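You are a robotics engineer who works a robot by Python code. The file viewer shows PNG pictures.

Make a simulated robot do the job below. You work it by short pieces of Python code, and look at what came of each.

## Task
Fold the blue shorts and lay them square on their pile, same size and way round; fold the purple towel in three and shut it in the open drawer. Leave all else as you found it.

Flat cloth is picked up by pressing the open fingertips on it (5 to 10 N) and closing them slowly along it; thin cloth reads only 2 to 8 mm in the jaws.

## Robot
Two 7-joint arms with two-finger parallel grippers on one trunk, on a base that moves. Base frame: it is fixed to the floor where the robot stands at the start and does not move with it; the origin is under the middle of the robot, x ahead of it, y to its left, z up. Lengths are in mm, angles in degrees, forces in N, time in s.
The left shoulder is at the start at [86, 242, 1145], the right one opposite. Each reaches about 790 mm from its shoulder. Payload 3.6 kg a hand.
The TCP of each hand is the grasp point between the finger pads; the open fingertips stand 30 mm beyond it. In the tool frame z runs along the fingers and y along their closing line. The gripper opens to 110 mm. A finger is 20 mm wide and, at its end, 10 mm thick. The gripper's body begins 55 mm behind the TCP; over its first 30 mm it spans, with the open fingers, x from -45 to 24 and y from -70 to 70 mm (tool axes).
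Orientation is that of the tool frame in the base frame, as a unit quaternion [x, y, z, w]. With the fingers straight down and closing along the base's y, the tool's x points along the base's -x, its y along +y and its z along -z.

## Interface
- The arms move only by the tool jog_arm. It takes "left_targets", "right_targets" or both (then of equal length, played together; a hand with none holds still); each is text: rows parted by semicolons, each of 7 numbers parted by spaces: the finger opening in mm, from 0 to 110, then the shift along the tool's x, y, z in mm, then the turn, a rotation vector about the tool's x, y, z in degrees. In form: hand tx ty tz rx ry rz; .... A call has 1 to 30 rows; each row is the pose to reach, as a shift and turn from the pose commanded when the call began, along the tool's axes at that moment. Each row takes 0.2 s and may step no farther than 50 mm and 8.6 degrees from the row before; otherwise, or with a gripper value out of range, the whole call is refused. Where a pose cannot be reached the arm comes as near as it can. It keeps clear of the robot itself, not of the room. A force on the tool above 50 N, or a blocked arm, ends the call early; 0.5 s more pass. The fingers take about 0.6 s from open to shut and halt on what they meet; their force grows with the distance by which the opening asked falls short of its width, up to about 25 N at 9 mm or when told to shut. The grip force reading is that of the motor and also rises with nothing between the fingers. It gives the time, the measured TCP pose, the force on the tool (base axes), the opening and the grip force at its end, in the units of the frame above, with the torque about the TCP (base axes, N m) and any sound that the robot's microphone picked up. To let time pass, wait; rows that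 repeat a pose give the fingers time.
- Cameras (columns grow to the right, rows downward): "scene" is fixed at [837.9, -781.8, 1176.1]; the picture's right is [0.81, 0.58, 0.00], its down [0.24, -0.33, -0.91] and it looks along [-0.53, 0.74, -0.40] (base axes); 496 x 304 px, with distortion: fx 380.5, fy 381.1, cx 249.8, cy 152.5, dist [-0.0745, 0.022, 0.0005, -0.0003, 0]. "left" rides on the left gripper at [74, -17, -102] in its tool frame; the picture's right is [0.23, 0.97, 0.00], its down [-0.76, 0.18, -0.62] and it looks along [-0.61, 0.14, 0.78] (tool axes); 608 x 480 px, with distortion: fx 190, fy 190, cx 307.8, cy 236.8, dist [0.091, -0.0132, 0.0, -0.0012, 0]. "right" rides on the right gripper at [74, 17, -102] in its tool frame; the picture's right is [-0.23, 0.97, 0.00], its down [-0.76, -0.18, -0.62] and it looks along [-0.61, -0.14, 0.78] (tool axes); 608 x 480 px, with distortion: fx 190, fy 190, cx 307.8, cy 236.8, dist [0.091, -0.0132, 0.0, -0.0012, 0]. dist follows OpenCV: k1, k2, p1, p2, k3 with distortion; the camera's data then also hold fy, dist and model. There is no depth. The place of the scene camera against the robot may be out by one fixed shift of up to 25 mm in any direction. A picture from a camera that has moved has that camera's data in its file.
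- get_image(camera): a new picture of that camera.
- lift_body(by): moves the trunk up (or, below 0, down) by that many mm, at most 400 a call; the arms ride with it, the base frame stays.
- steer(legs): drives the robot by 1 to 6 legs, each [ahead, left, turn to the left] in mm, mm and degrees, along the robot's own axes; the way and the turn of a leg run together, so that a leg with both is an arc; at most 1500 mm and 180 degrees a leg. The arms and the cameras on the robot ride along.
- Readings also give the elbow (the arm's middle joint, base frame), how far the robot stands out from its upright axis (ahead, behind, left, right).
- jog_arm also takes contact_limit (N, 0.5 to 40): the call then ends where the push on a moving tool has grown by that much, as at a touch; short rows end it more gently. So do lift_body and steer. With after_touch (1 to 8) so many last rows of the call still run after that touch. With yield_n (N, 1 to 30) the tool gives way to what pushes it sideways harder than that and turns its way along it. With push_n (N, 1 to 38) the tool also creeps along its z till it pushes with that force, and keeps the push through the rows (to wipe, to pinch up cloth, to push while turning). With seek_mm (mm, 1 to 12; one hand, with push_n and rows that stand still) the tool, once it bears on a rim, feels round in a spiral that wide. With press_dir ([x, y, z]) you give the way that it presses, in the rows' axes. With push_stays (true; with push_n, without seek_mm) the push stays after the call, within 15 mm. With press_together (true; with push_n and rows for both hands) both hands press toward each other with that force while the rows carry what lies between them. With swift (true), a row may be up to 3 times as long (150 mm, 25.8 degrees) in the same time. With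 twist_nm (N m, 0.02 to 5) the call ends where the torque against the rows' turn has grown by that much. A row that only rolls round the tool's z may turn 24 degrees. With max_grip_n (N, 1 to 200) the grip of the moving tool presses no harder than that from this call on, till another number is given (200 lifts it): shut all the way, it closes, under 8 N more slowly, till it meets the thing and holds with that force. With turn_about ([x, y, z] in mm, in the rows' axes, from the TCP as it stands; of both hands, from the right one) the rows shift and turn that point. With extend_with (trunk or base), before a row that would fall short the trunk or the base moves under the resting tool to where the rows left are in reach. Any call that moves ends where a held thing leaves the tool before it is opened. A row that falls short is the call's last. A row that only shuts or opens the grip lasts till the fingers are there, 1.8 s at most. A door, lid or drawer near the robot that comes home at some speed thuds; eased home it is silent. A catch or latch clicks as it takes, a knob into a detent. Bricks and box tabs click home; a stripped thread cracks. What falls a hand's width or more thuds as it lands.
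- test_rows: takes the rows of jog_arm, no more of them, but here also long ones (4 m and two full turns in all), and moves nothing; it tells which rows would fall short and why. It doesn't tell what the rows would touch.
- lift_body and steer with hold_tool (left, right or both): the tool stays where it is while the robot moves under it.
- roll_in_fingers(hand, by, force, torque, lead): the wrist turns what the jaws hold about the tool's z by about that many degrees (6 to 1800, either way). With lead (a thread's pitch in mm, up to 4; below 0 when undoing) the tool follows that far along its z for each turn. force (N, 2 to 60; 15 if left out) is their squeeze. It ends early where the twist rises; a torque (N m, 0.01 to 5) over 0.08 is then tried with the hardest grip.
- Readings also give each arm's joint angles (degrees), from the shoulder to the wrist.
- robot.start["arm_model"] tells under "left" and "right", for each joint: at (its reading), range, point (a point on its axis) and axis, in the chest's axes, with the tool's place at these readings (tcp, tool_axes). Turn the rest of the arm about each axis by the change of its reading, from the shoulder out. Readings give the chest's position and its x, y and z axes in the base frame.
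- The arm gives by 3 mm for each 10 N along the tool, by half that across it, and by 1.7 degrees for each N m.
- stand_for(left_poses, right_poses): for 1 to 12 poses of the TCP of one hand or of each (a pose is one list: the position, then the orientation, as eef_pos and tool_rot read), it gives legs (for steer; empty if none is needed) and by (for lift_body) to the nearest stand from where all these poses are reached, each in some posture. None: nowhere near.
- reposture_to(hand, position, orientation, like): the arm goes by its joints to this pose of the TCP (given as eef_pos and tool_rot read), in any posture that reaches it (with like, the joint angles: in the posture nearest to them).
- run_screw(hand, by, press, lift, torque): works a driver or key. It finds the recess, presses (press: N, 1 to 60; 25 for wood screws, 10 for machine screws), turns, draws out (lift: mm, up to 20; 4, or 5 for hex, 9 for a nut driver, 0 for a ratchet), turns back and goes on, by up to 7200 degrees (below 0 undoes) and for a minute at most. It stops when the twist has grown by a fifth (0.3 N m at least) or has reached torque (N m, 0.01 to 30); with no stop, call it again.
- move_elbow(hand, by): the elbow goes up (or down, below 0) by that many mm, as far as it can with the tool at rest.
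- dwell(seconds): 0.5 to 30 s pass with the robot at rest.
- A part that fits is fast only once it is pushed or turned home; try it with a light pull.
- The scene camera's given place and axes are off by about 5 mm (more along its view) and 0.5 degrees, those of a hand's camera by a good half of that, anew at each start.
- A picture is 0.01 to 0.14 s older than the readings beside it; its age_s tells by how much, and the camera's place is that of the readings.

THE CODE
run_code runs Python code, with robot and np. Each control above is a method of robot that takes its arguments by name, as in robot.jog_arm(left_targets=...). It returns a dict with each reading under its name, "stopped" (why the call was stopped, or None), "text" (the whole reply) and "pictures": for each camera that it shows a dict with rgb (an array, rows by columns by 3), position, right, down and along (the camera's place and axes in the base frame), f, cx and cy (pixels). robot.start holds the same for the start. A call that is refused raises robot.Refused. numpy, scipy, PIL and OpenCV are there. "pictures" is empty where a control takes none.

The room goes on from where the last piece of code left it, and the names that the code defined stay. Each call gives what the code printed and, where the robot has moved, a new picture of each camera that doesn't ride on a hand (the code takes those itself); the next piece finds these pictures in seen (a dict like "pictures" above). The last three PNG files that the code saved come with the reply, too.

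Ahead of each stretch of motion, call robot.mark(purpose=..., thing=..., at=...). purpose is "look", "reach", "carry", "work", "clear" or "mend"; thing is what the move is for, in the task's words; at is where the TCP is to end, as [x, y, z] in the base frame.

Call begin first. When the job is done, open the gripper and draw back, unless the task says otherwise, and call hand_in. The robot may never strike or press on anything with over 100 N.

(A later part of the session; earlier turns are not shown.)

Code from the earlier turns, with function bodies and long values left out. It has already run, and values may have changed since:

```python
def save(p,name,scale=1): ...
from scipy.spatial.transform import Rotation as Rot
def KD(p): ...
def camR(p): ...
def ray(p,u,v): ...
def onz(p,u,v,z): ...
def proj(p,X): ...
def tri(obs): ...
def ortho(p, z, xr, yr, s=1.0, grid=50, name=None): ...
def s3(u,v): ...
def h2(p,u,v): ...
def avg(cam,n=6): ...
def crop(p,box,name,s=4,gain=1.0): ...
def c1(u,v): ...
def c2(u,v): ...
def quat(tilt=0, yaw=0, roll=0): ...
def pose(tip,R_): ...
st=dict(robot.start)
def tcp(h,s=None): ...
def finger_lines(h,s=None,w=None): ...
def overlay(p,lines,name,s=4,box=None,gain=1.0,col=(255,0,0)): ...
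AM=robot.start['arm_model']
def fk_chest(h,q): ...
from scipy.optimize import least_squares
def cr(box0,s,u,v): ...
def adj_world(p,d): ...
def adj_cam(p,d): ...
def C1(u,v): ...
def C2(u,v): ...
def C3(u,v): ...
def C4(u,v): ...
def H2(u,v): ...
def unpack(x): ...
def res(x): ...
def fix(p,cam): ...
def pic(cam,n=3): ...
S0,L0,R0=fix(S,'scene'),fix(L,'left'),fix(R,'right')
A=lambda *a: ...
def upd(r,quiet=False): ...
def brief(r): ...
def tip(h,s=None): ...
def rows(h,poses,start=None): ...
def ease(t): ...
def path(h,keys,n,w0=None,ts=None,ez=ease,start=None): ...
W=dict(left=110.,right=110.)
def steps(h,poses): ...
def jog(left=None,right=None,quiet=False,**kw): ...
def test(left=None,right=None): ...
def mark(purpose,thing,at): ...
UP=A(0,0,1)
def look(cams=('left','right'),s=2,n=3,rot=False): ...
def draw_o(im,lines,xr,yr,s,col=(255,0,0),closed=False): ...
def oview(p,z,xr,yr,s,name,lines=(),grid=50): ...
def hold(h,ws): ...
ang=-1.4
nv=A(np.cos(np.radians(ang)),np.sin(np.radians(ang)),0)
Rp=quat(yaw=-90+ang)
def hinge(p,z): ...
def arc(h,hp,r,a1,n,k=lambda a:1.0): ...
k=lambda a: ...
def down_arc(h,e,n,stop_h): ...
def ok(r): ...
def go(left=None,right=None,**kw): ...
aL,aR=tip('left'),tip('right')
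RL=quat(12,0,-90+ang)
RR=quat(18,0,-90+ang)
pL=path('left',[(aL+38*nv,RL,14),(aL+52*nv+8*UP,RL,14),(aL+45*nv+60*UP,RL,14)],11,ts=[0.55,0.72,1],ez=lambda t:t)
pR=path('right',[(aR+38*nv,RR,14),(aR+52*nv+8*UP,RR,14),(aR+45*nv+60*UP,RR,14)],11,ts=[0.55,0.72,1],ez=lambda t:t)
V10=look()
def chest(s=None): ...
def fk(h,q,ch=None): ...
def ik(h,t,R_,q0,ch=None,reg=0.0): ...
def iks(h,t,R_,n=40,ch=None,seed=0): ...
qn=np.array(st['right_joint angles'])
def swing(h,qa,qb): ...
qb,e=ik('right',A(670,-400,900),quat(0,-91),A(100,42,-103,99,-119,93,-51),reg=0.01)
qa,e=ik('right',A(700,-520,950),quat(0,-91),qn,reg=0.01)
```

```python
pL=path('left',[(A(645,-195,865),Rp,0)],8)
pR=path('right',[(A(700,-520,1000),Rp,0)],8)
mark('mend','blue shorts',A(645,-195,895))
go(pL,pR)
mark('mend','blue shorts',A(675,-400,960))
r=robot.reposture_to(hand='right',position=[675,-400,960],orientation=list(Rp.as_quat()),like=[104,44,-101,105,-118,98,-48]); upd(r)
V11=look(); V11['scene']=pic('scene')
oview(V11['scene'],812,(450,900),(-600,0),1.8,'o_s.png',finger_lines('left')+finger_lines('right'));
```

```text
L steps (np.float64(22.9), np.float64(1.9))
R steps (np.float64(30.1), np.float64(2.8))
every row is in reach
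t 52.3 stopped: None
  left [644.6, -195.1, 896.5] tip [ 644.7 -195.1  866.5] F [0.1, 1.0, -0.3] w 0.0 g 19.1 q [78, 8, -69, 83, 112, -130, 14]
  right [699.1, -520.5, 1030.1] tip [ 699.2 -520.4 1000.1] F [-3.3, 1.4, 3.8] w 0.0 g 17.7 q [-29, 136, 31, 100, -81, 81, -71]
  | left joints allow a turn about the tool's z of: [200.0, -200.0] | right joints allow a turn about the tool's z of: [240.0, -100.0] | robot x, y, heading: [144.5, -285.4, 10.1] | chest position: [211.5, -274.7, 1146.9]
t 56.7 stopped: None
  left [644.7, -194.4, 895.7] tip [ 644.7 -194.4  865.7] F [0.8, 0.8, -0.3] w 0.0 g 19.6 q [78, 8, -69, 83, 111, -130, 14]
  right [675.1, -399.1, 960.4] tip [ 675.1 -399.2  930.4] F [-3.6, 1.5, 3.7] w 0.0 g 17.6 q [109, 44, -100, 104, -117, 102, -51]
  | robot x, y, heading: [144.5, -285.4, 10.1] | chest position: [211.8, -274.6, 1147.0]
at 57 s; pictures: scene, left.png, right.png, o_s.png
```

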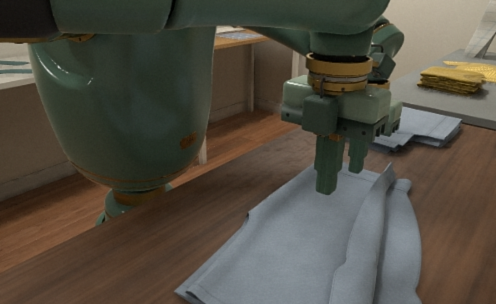

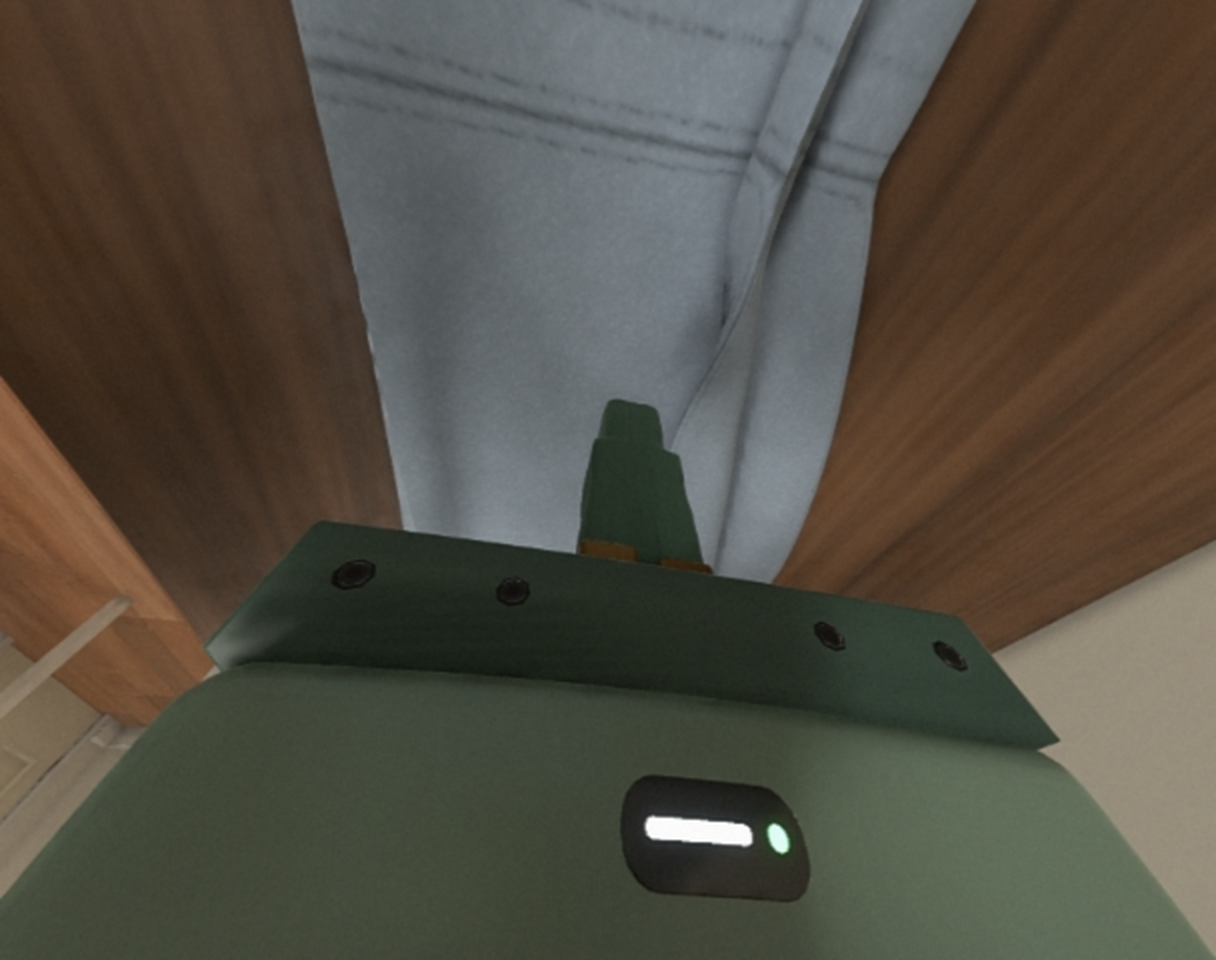

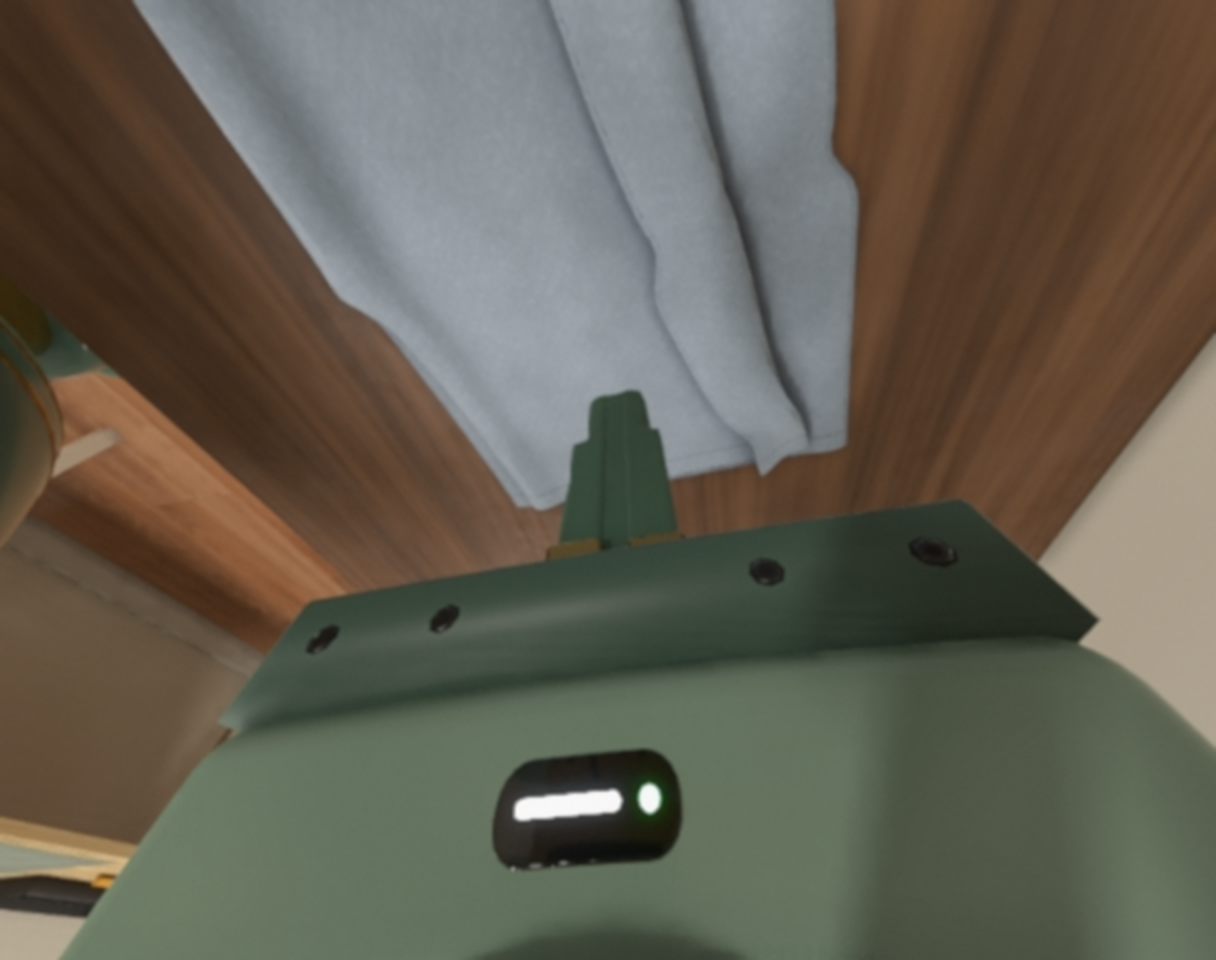

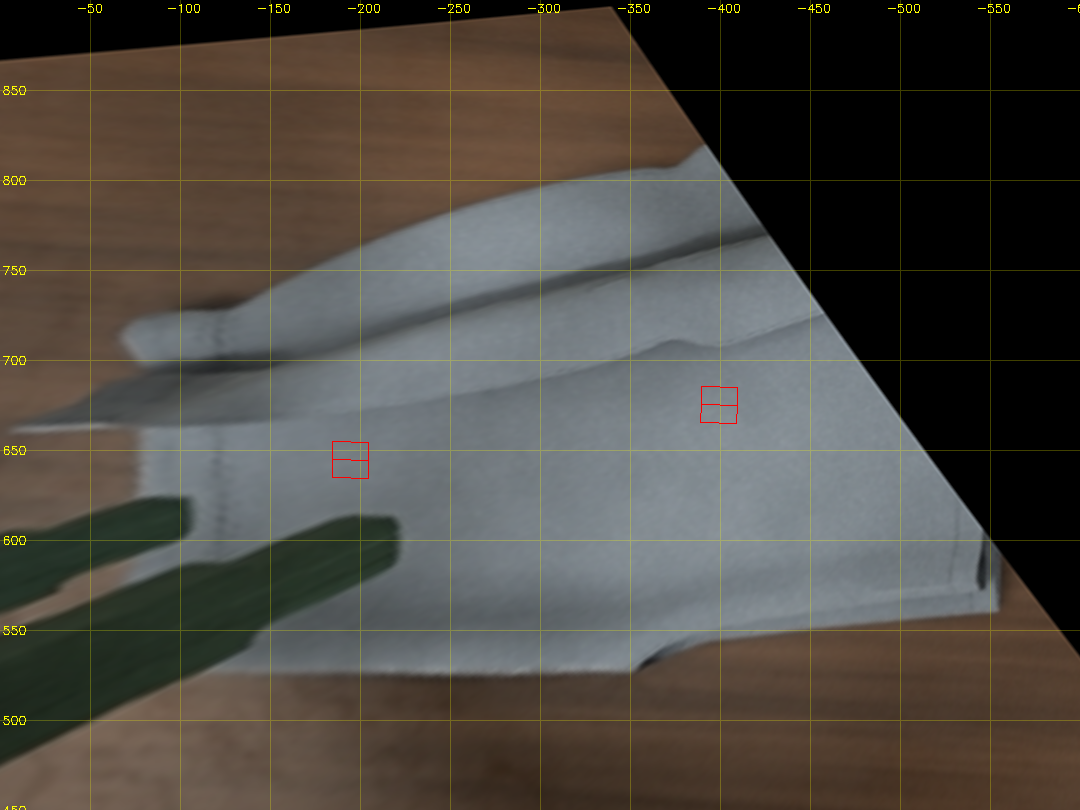

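```python
print(tri([(V11['right'],*H2(655,258)),(V11['scene'],*proj(V11['scene'],A(711,-372,812))[0])]))
print(tri([(V11['right'],*H2(833,150)),(V11['scene'],*proj(V11['scene'],A(808,-372,812))[0])]))
pL=path('left',[(A(650,-210,814),Rp,0)],6); pR=path('right',[(A(682,-410,812),Rp,0)],6)
mark('mend','blue shorts',A(682,-410,842))
go(pL,pR)
V12=look()
```

```text
(array([ 707.0429914 , -373.68597606,  812.38277474]), [4.3, 4.3])
(array([ 802.53590373, -356.0570668 ,  795.97573378]), [4.3, 4.3])
L steps (np.float64(11.1), np.float64(0.0))
R steps (np.float64(24.3), np.float64(0.0))
every row is in reach
t 58.3 stopped: None
  left [650.3, -210.4, 844.0] tip [ 650.3 -210.4  814. ] F [0.5, 0.9, -0.4] w 0.0 g 19.9 q [72, 4, -69, 76, 100, -124, 6]
  right [682.5, -410.2, 842.0] tip [ 682.5 -410.2  812. ] F [-3.2, 1.4, 3.9] w 0.0 g 17.6 q [95, 43, -102, 99, -123, 89, -47]
  | left joints allow a turn about the tool's z of: [180.0, -170.0] | right joints allow a turn about the tool's z of: [240.0, -130.0] | robot x, y, heading: [144.5, -285.4, 10.1] | chest position: [211.7, -274.6, 1147.1]
at 58 s; pictures: scene, left.png, right.png
```

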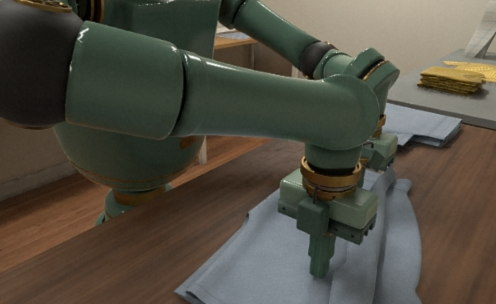

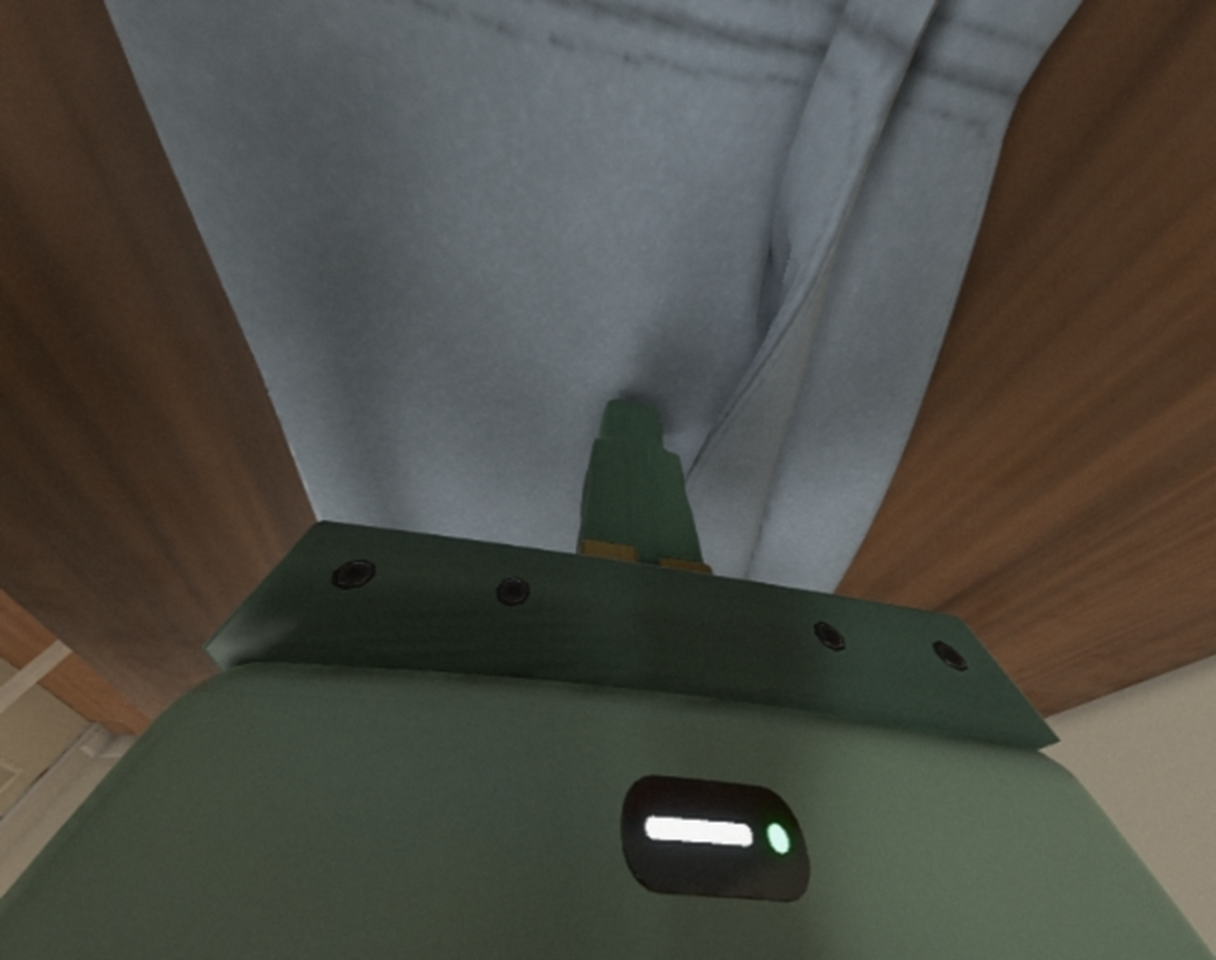

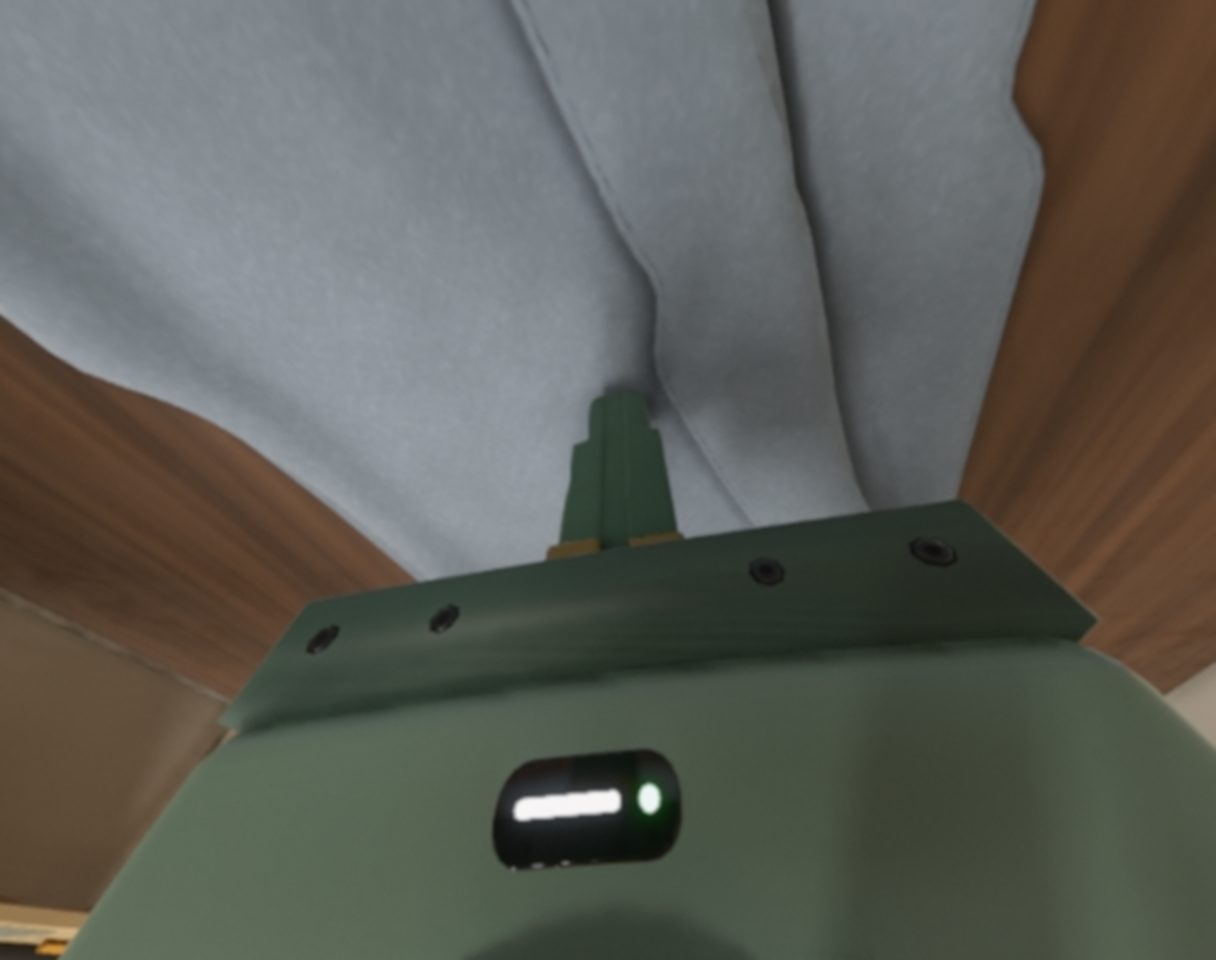

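```python
aL,aR=tip('left'),tip('right')
pL=path('left',[(A(712,-206,813.5),quat(5,0,-91),0)],6,ez=lambda t:t); pR=path('right',[(A(750,-406,810.5),quat(2,0,-91),0)],6,ez=lambda t:t)
mark('mend','blue shorts',A(830,-402,842))
go(pL,pR)
V13=look()
```

```text
L steps (np.float64(9.9), np.float64(0.9))
R steps (np.float64(11.1), np.float64(0.3))
every row is in reach
t 60.0 stopped: None
  left [708.9, -206.9, 843.9] tip [ 711.4 -206.8  814. ] F [0.4, 0.9, 0.0] w 0.0 g 20.0 q [74, -2, -66, 62, 89, -115, -8]
  right [748.9, -405.8, 840.8] tip [ 749.8 -405.7  810.8] F [-3.6, 1.3, 3.5] w 0.0 g 17.5 q [95, 36, -102, 81, -119, 87, -58]
  | left joints allow a turn about the tool's z of: [160.0, -180.0] | right joints allow a turn about the tool's z of: [250.0, -120.0] | robot x, y, heading: [144.5, -285.4, 10.1] | chest position: [211.7, -274.7, 1147.0]
at 60 s; pictures: scene, left.png, right.png
```

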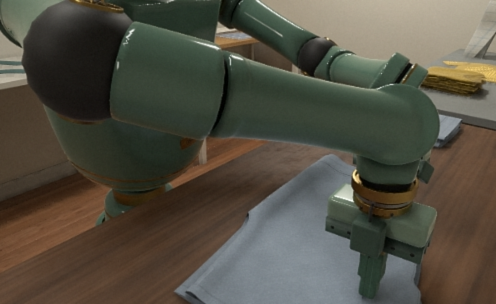

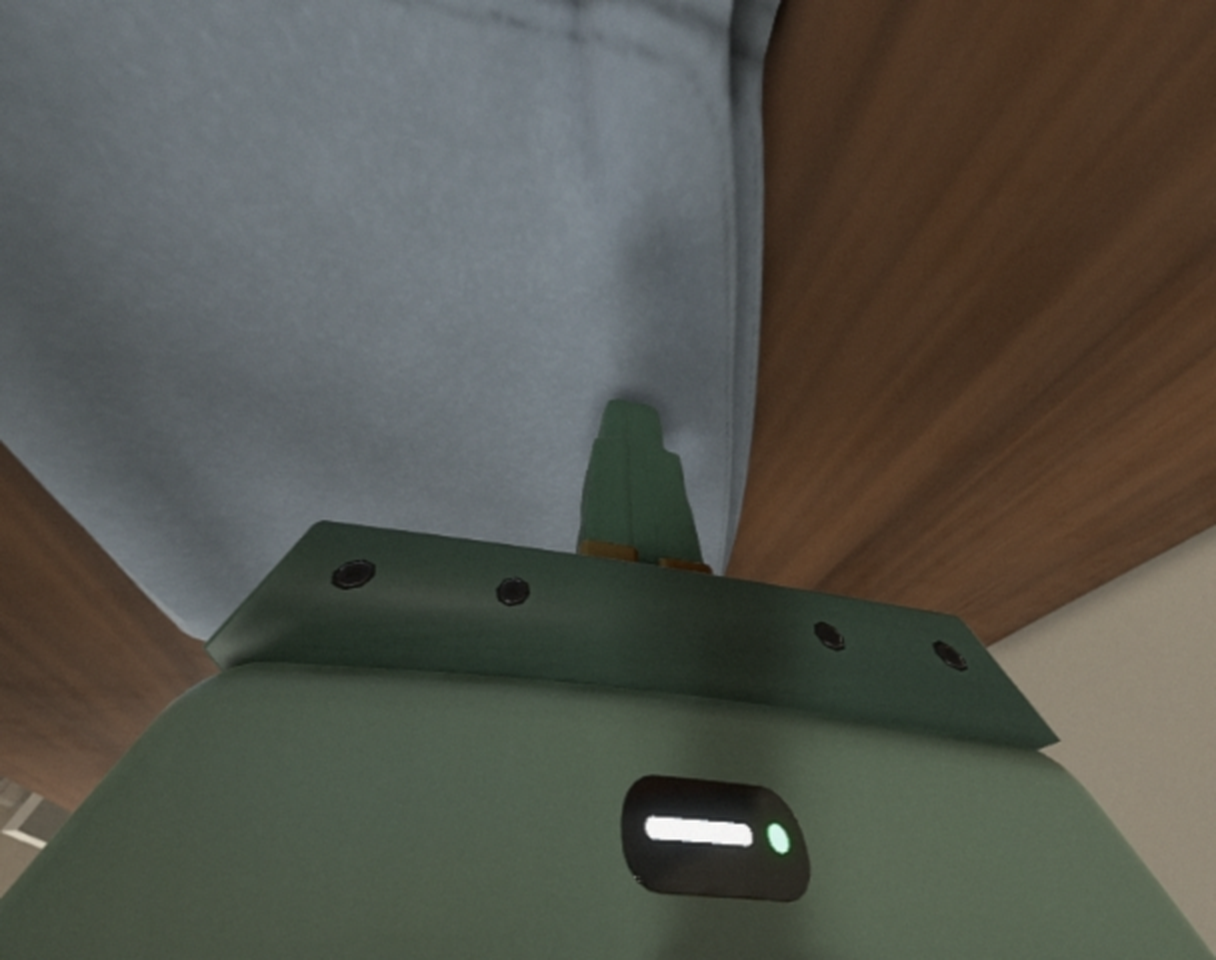

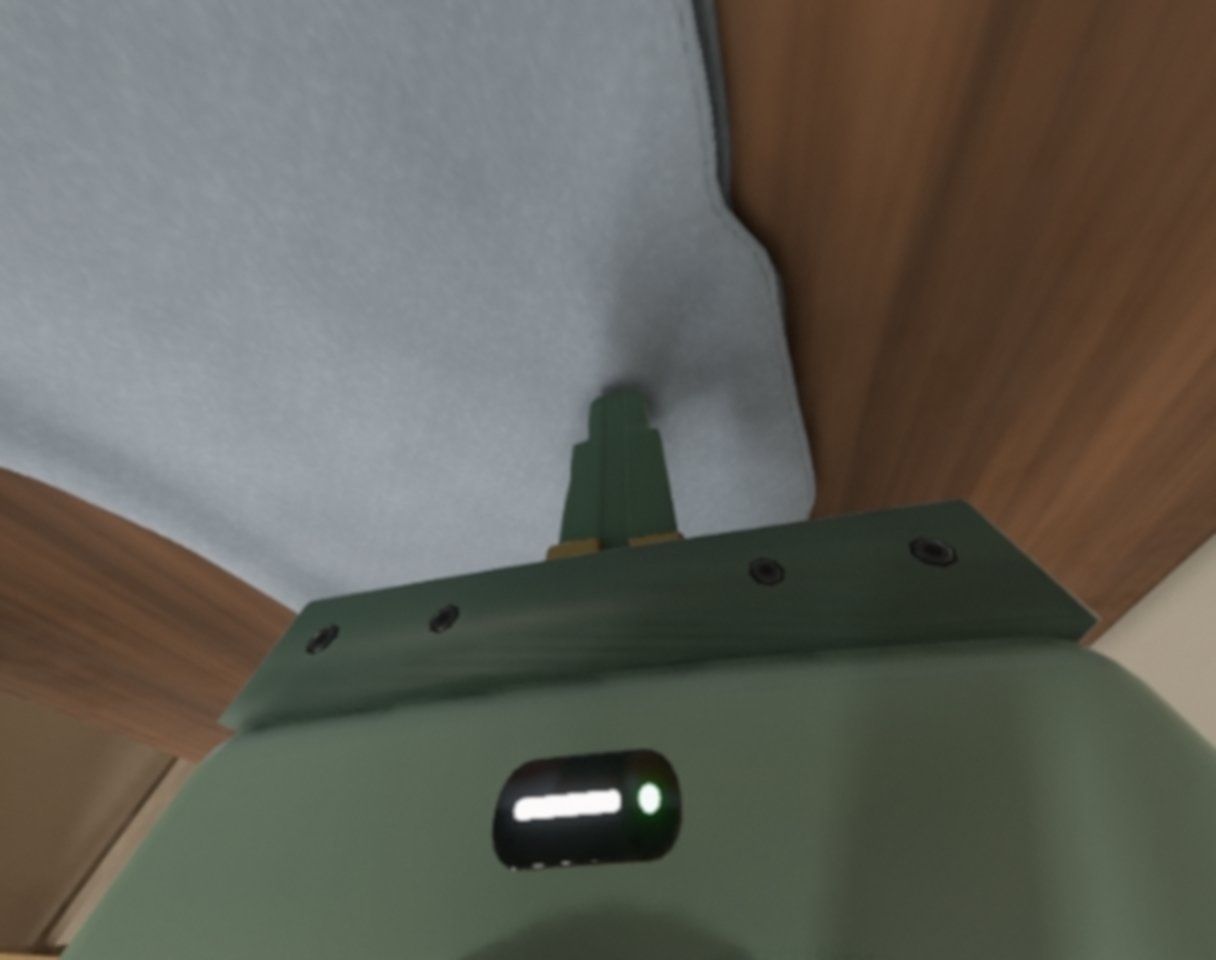

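```python
for z in (822,828,834): print(z,'waist L',onz(S0,*C1(1168,275),z).round(),'waist R',onz(S0,*C1(1030,440),z).round())
RL2=quat(0,-1.4); RR2=quat(0,178.6)
gL=A(560,-343,808); gR=A(770,-349,806)
aL,aR=tip('left'),tip('right')
pL=path('left',[(aL+A(-15,-5,35),quat(2,0,-80),10),(gL+60*UP,RL2,64)],16,ts=[0.2,1])
pR=path('right',[(aR+A(3,2,35),quat(1,0,-102),10),(gR+60*UP,RR2,64)],16,ts=[0.2,1])
mark('reach','blue shorts',gR+30*UP)
go(pL,pR)
V14=look(); V14['scene']=pic('scene')
```

```text
822 waist L [745. 384. 822.] waist R [736. 180. 822.]
828 waist L [747. 363. 828.] waist R [738. 163. 828.]
834 waist L [749. 342. 834.] waist R [740. 145. 834.]
L steps (np.float64(20.2), np.float64(7.7))
R steps (np.float64(10.5), np.float64(7.7))
every row is in reach
t 64.5 stopped: None
  left [559.8, -342.1, 897.3] tip [ 559.9 -342.2  867.3] F [-0.1, 0.0, 0.3] w 64.3 g 0.2 q [85, -10, -84, 84, 113, -119, 120]
  right [769.7, -349.3, 895.2] tip [ 769.8 -349.3  865.2] F [-4.3, 1.9, 4.8] w 63.8 g 0.0 q [95, 26, -91, 71, -126, 102, 25]
  | left joints allow a turn about the tool's z of: [310.0, -80.0] | right joints allow a turn about the tool's z of: [160.0, -200.0] | robot x, y, heading: [144.5, -285.4, 10.1] | chest position: [211.8, -274.7, 1146.7]
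at 64 s; pictures: scene, left.png, right.png
```

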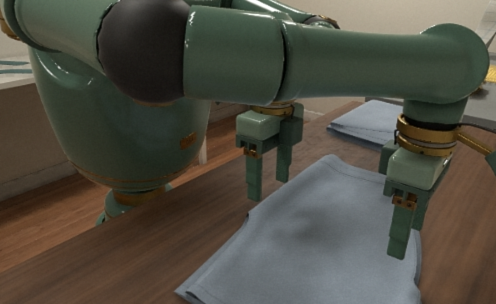

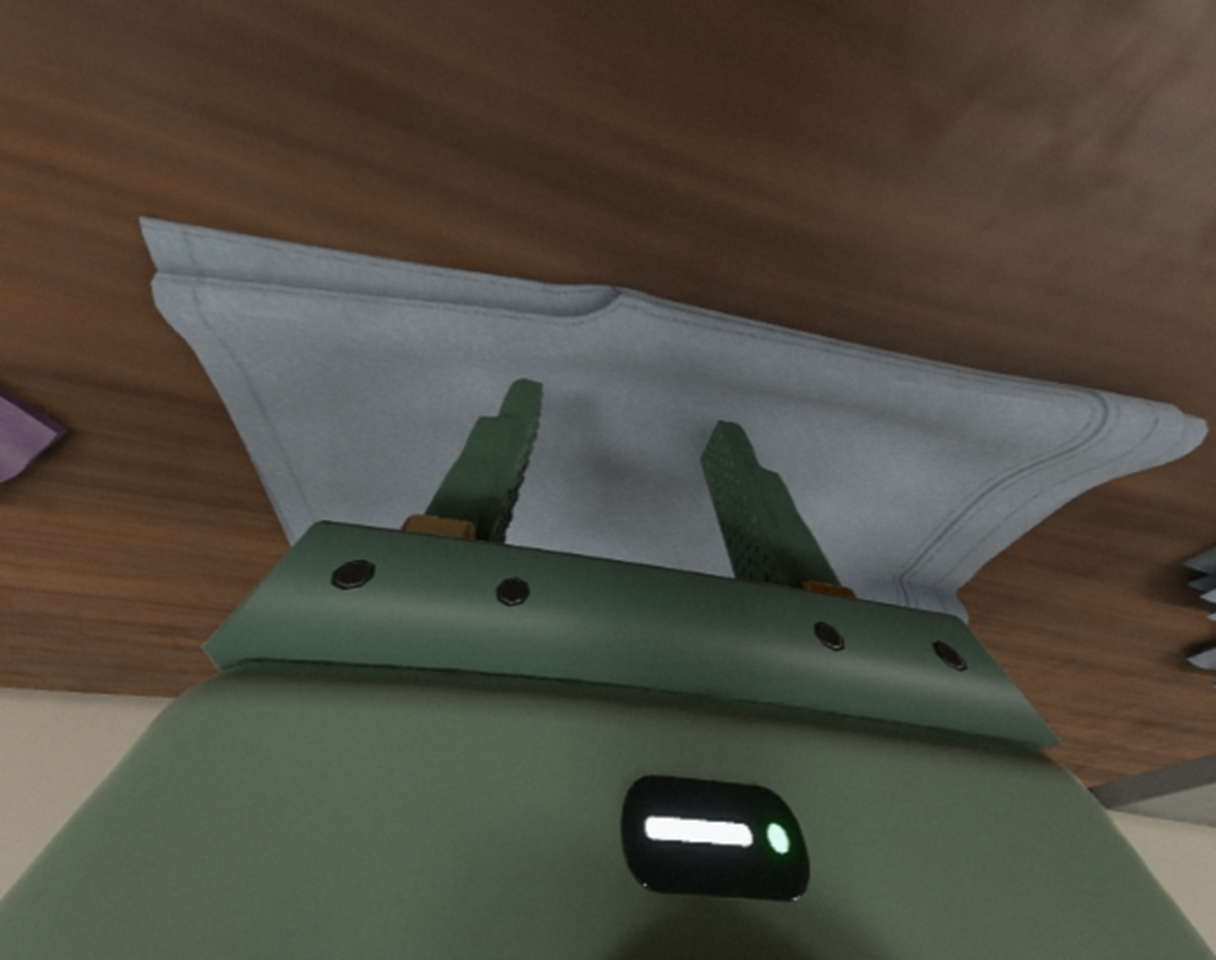

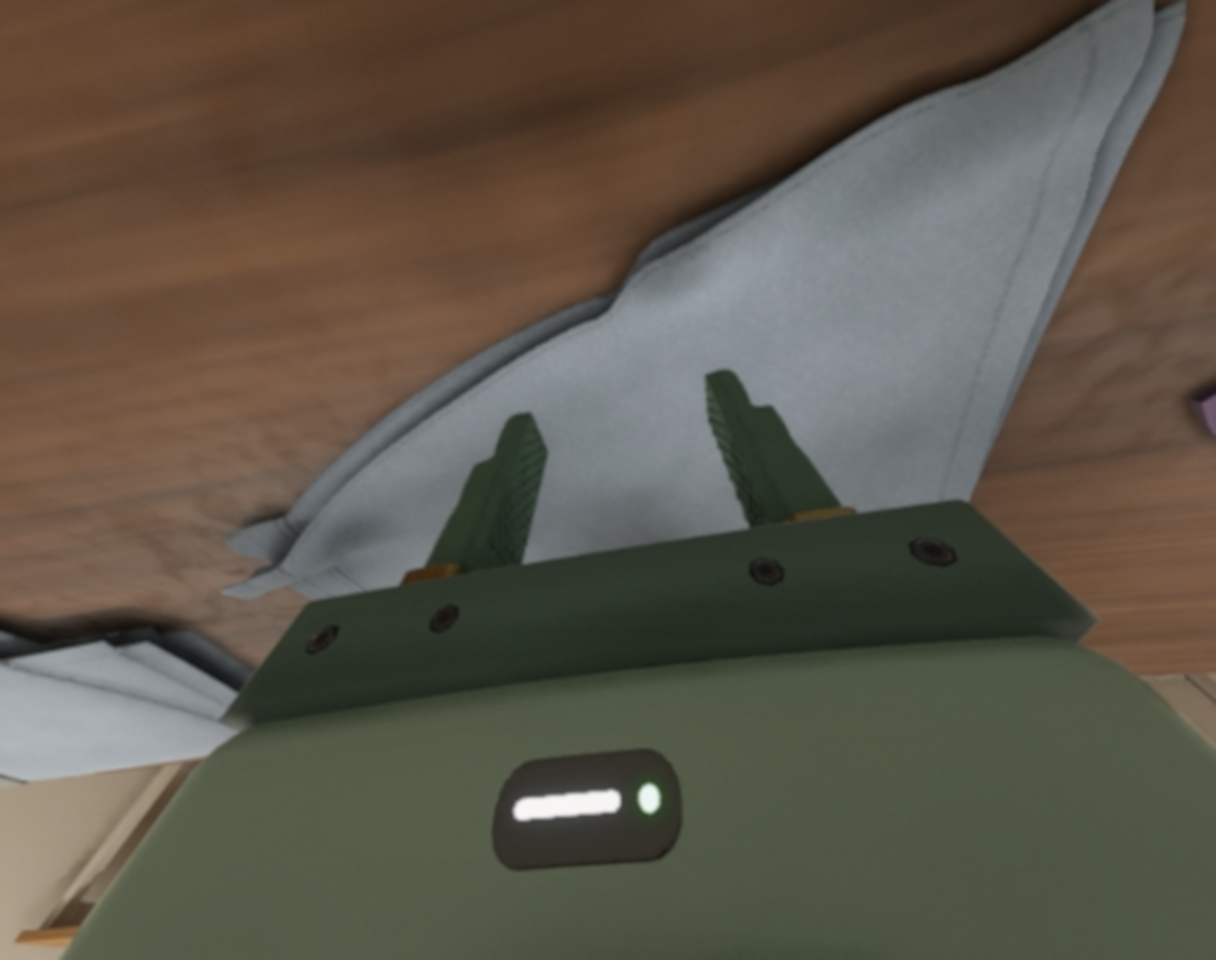

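```python
fl=finger_lines('left')+finger_lines('right')
oview(V14['scene'],808,(450,900),(-620,0),1.7,'o_s.png',fl)
oview(V14['right'],806,(550,900),(-620,0),1.7,'o_r.png',fl)
oview(V14['left'],808,(450,800),(-620,0),1.7,'o_l.png',fl);
```

```text
at 64 s; pictures: o_s.png, o_r.png, o_l.png
```

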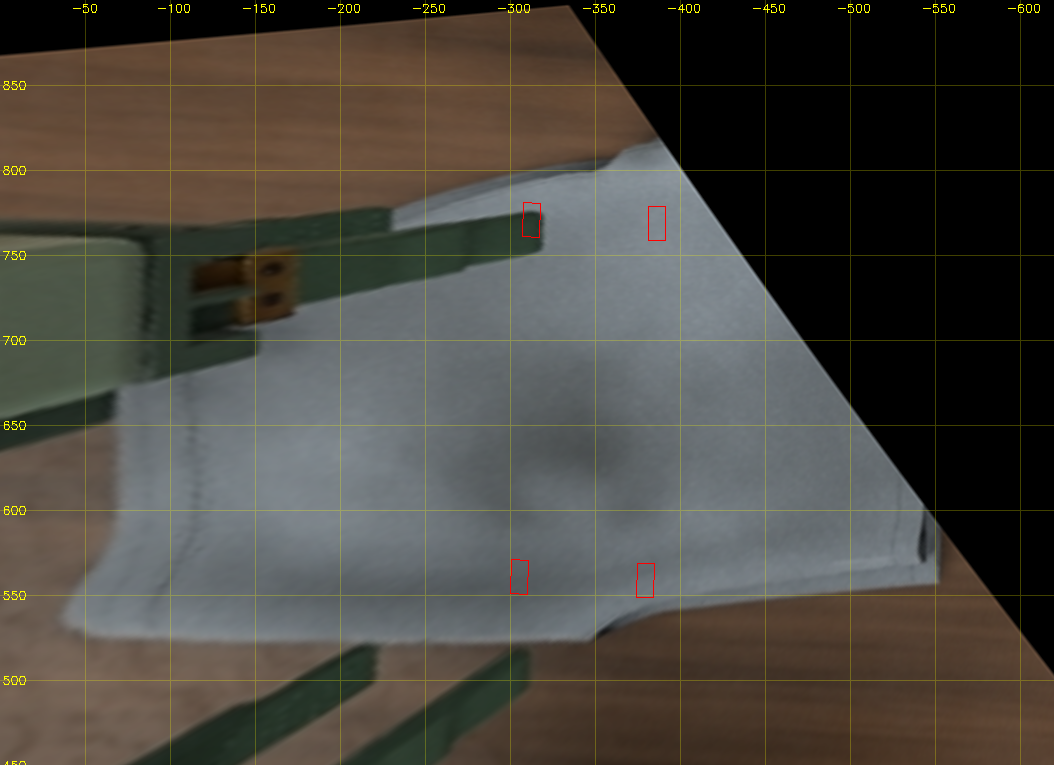

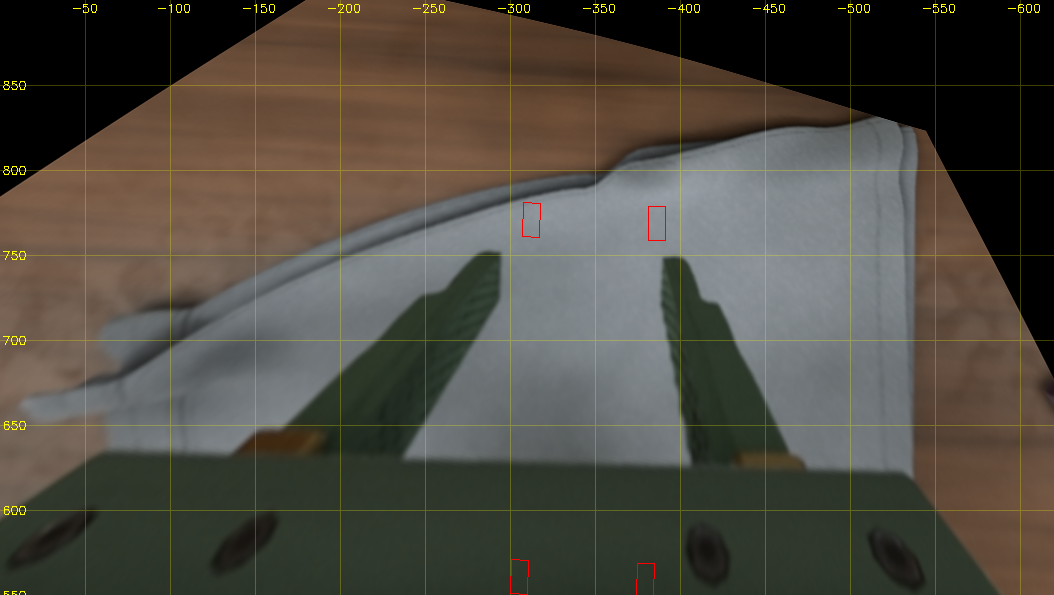

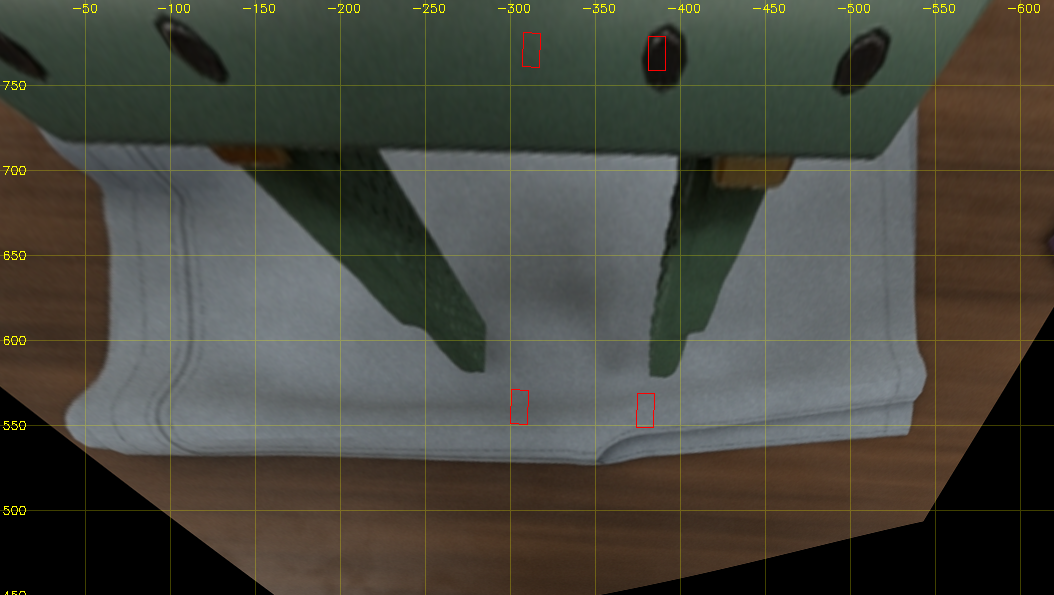

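```python
gL=A(563,-339,808); gR=A(764,-344,806)
mark('reach','blue shorts',gR+30*UP)
go(path('left',[(gL+2*UP,RL2,64)],5),path('right',[(gR+1*UP,RR2,64)],5))
jog(hold('left',[64]*6),hold('right',[64]*6),push_n=12);
```

```text
L steps (np.float64(14.3), np.float64(0.1))
R steps (np.float64(14.6), np.float64(0.1))
every row is in reach
t 65.9 stopped: None
  left [563.0, -338.6, 840.1] tip [ 563.1 -338.7  810.1] F [0.2, 0.0, 0.5] w 64.3 g 0.0 q [77, -9, -86, 80, 103, -115, 114]
  right [763.6, -343.4, 837.3] tip [ 763.7 -343.4  807.3] F [-4.6, 2.1, 4.7] w 63.8 g 0.1 q [88, 24, -91, 68, -127, 96, 28]
  | left joints allow a turn about the tool's z of: [290.0, -60.0] | right joints allow a turn about the tool's z of: [160.0, -200.0] | robot x, y, heading: [144.5, -285.4, 10.1] | chest position: [211.3, -274.6, 1147.9]
t 67.2 stopped: None
  left [563.0, -339.0, 834.6] tip [ 563.2 -338.9  804.6] F [-0.5, 1.4, 11.4] w 64.2 g 0.1 q [76, -10, -86, 79, 102, -114, 114]
  right [763.6, -343.6, 832.4] tip [ 763.8 -343.5  802.4] F [-3.3, 1.6, 12.2] w 63.8 g 0.1 q [88, 24, -91, 68, -127, 95, 28]
  | left joints allow a turn about the tool's z of: [290.0, -60.0] | right joints allow a turn about the tool's z of: [160.0, -200.0] | robot x, y, heading: [144.5, -285.4, 10.1] | chest position: [210.4, -274.4, 1148.0]
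at 67 s; pictures: scene
```

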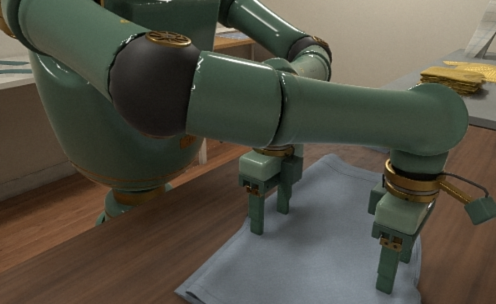

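```python
mark('work','blue shorts',tcp('right')[0])
ws=[55,46,37,28,19,10,0]
jog(hold('left',ws),hold('right',ws),push_n=12)
V15=look()
```

```text
t 70.5 stopped: None
  left [562.9, -339.6, 834.8] tip [ 563.  -339.5  804.8] F [0.0, 1.4, 13.1] w 11.8 g 25.4 q [76, -10, -86, 79, 102, -114, 114]
  right [763.1, -343.1, 833.3] tip [ 763.2 -343.1  803.3] F [-4.6, 0.9, 11.5] w 8.5 g 19.3 q [88, 24, -91, 68, -127, 95, 27]
  | left joints allow a turn about the tool's z of: [280.0, -60.0] | right joints allow a turn about the tool's z of: [160.0, -200.0] | robot x, y, heading: [144.5, -285.4, 10.1] | chest position: [210.2, -274.4, 1148.0]
at 71 s; pictures: scene, left.png, right.png
```

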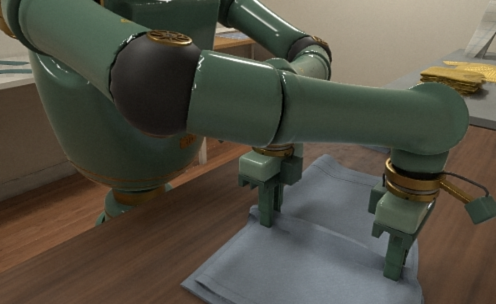

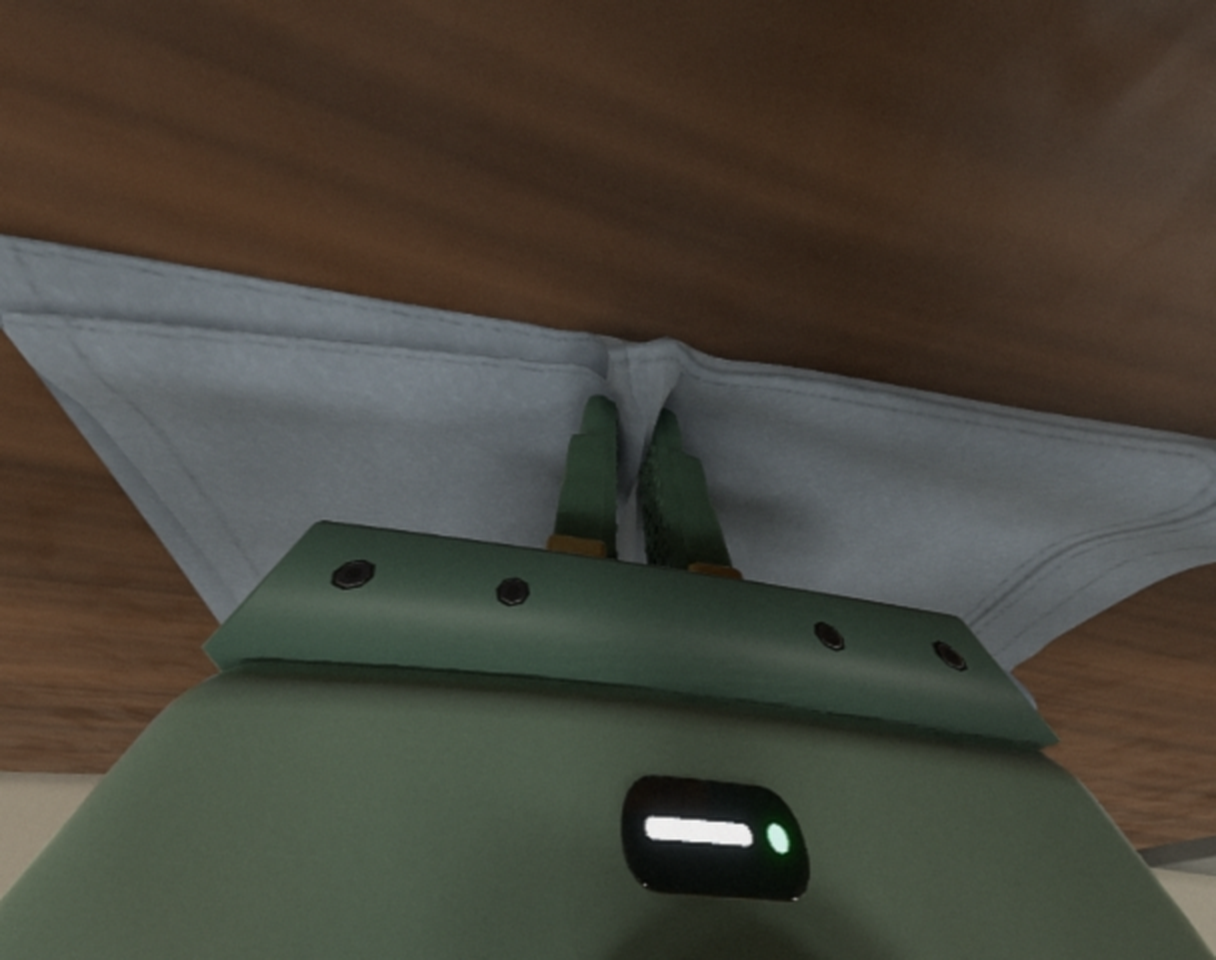

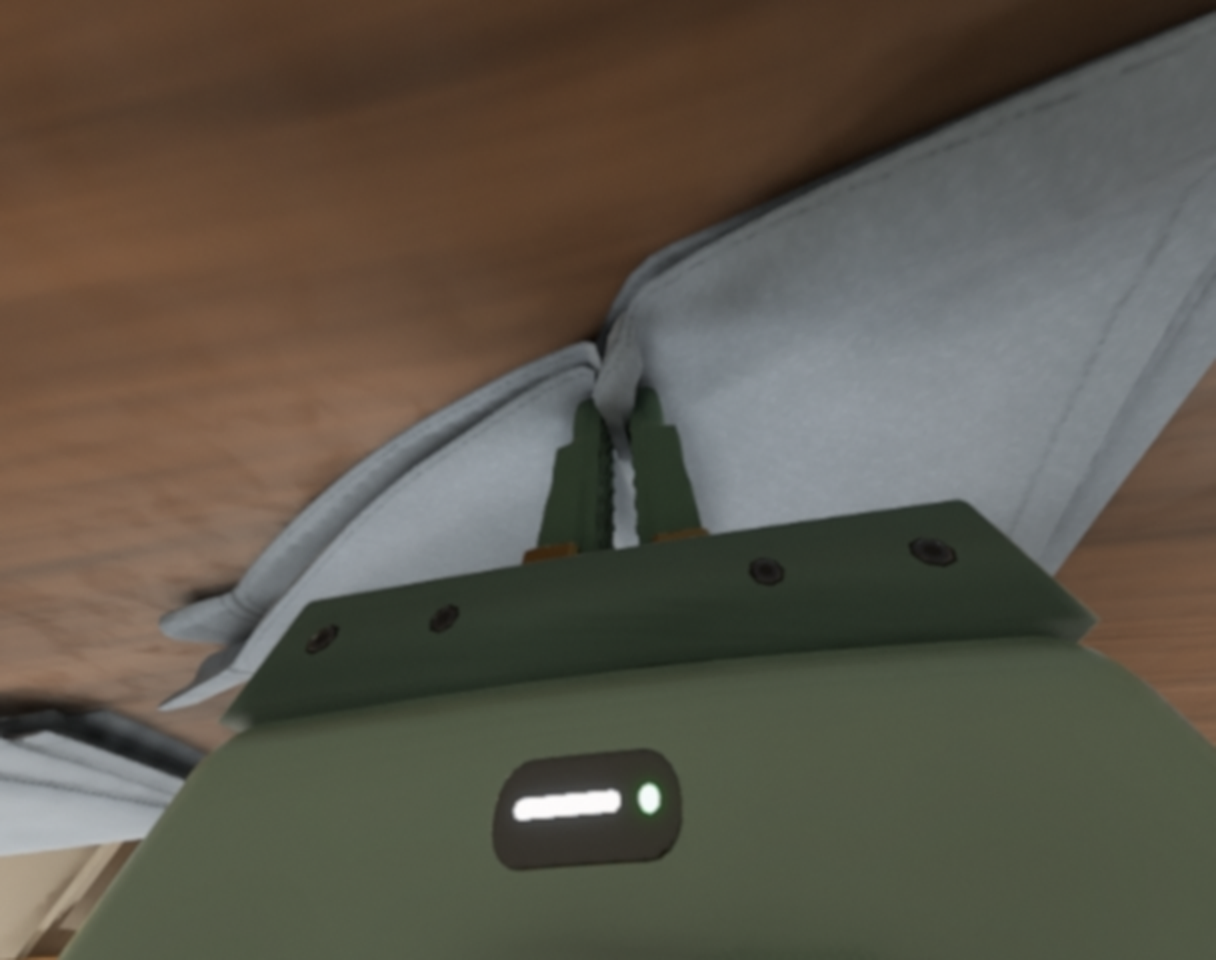

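```python
aL,aR=tip('left'),tip('right'); gL2,gR2=aL.copy(),aR.copy()
mark('carry','blue shorts',aR+330*UP)
go(path('left',[(aL+60*UP,RL2,0)],5),path('right',[(aR+60*UP,RR2,0)],5))
V16=look()
```

```text
L steps (np.float64(14.9), np.float64(0.1))
R steps (np.float64(14.9), np.float64(0.1))
every row is in reach
t 72.2 stopped: None
  left [564.0, -339.1, 890.2] tip [ 564.1 -339.1  860.2] F [0.4, 0.2, -0.7] w 11.7 g 25.0 q [84, -10, -84, 83, 112, -118, 119]
  right [763.8, -343.6, 889.5] tip [ 763.9 -343.7  859.5] F [-4.6, 1.8, 3.8] w 8.5 g 19.4 q [94, 26, -92, 72, -126, 101, 26]
  | left joints allow a turn about the tool's z of: [310.0, -90.0] | right joints allow a turn about the tool's z of: [160.0, -200.0] | robot x, y, heading: [144.5, -285.4, 10.1] | chest position: [211.6, -274.6, 1147.8]
at 72 s; pictures: scene, left.png, right.png
```

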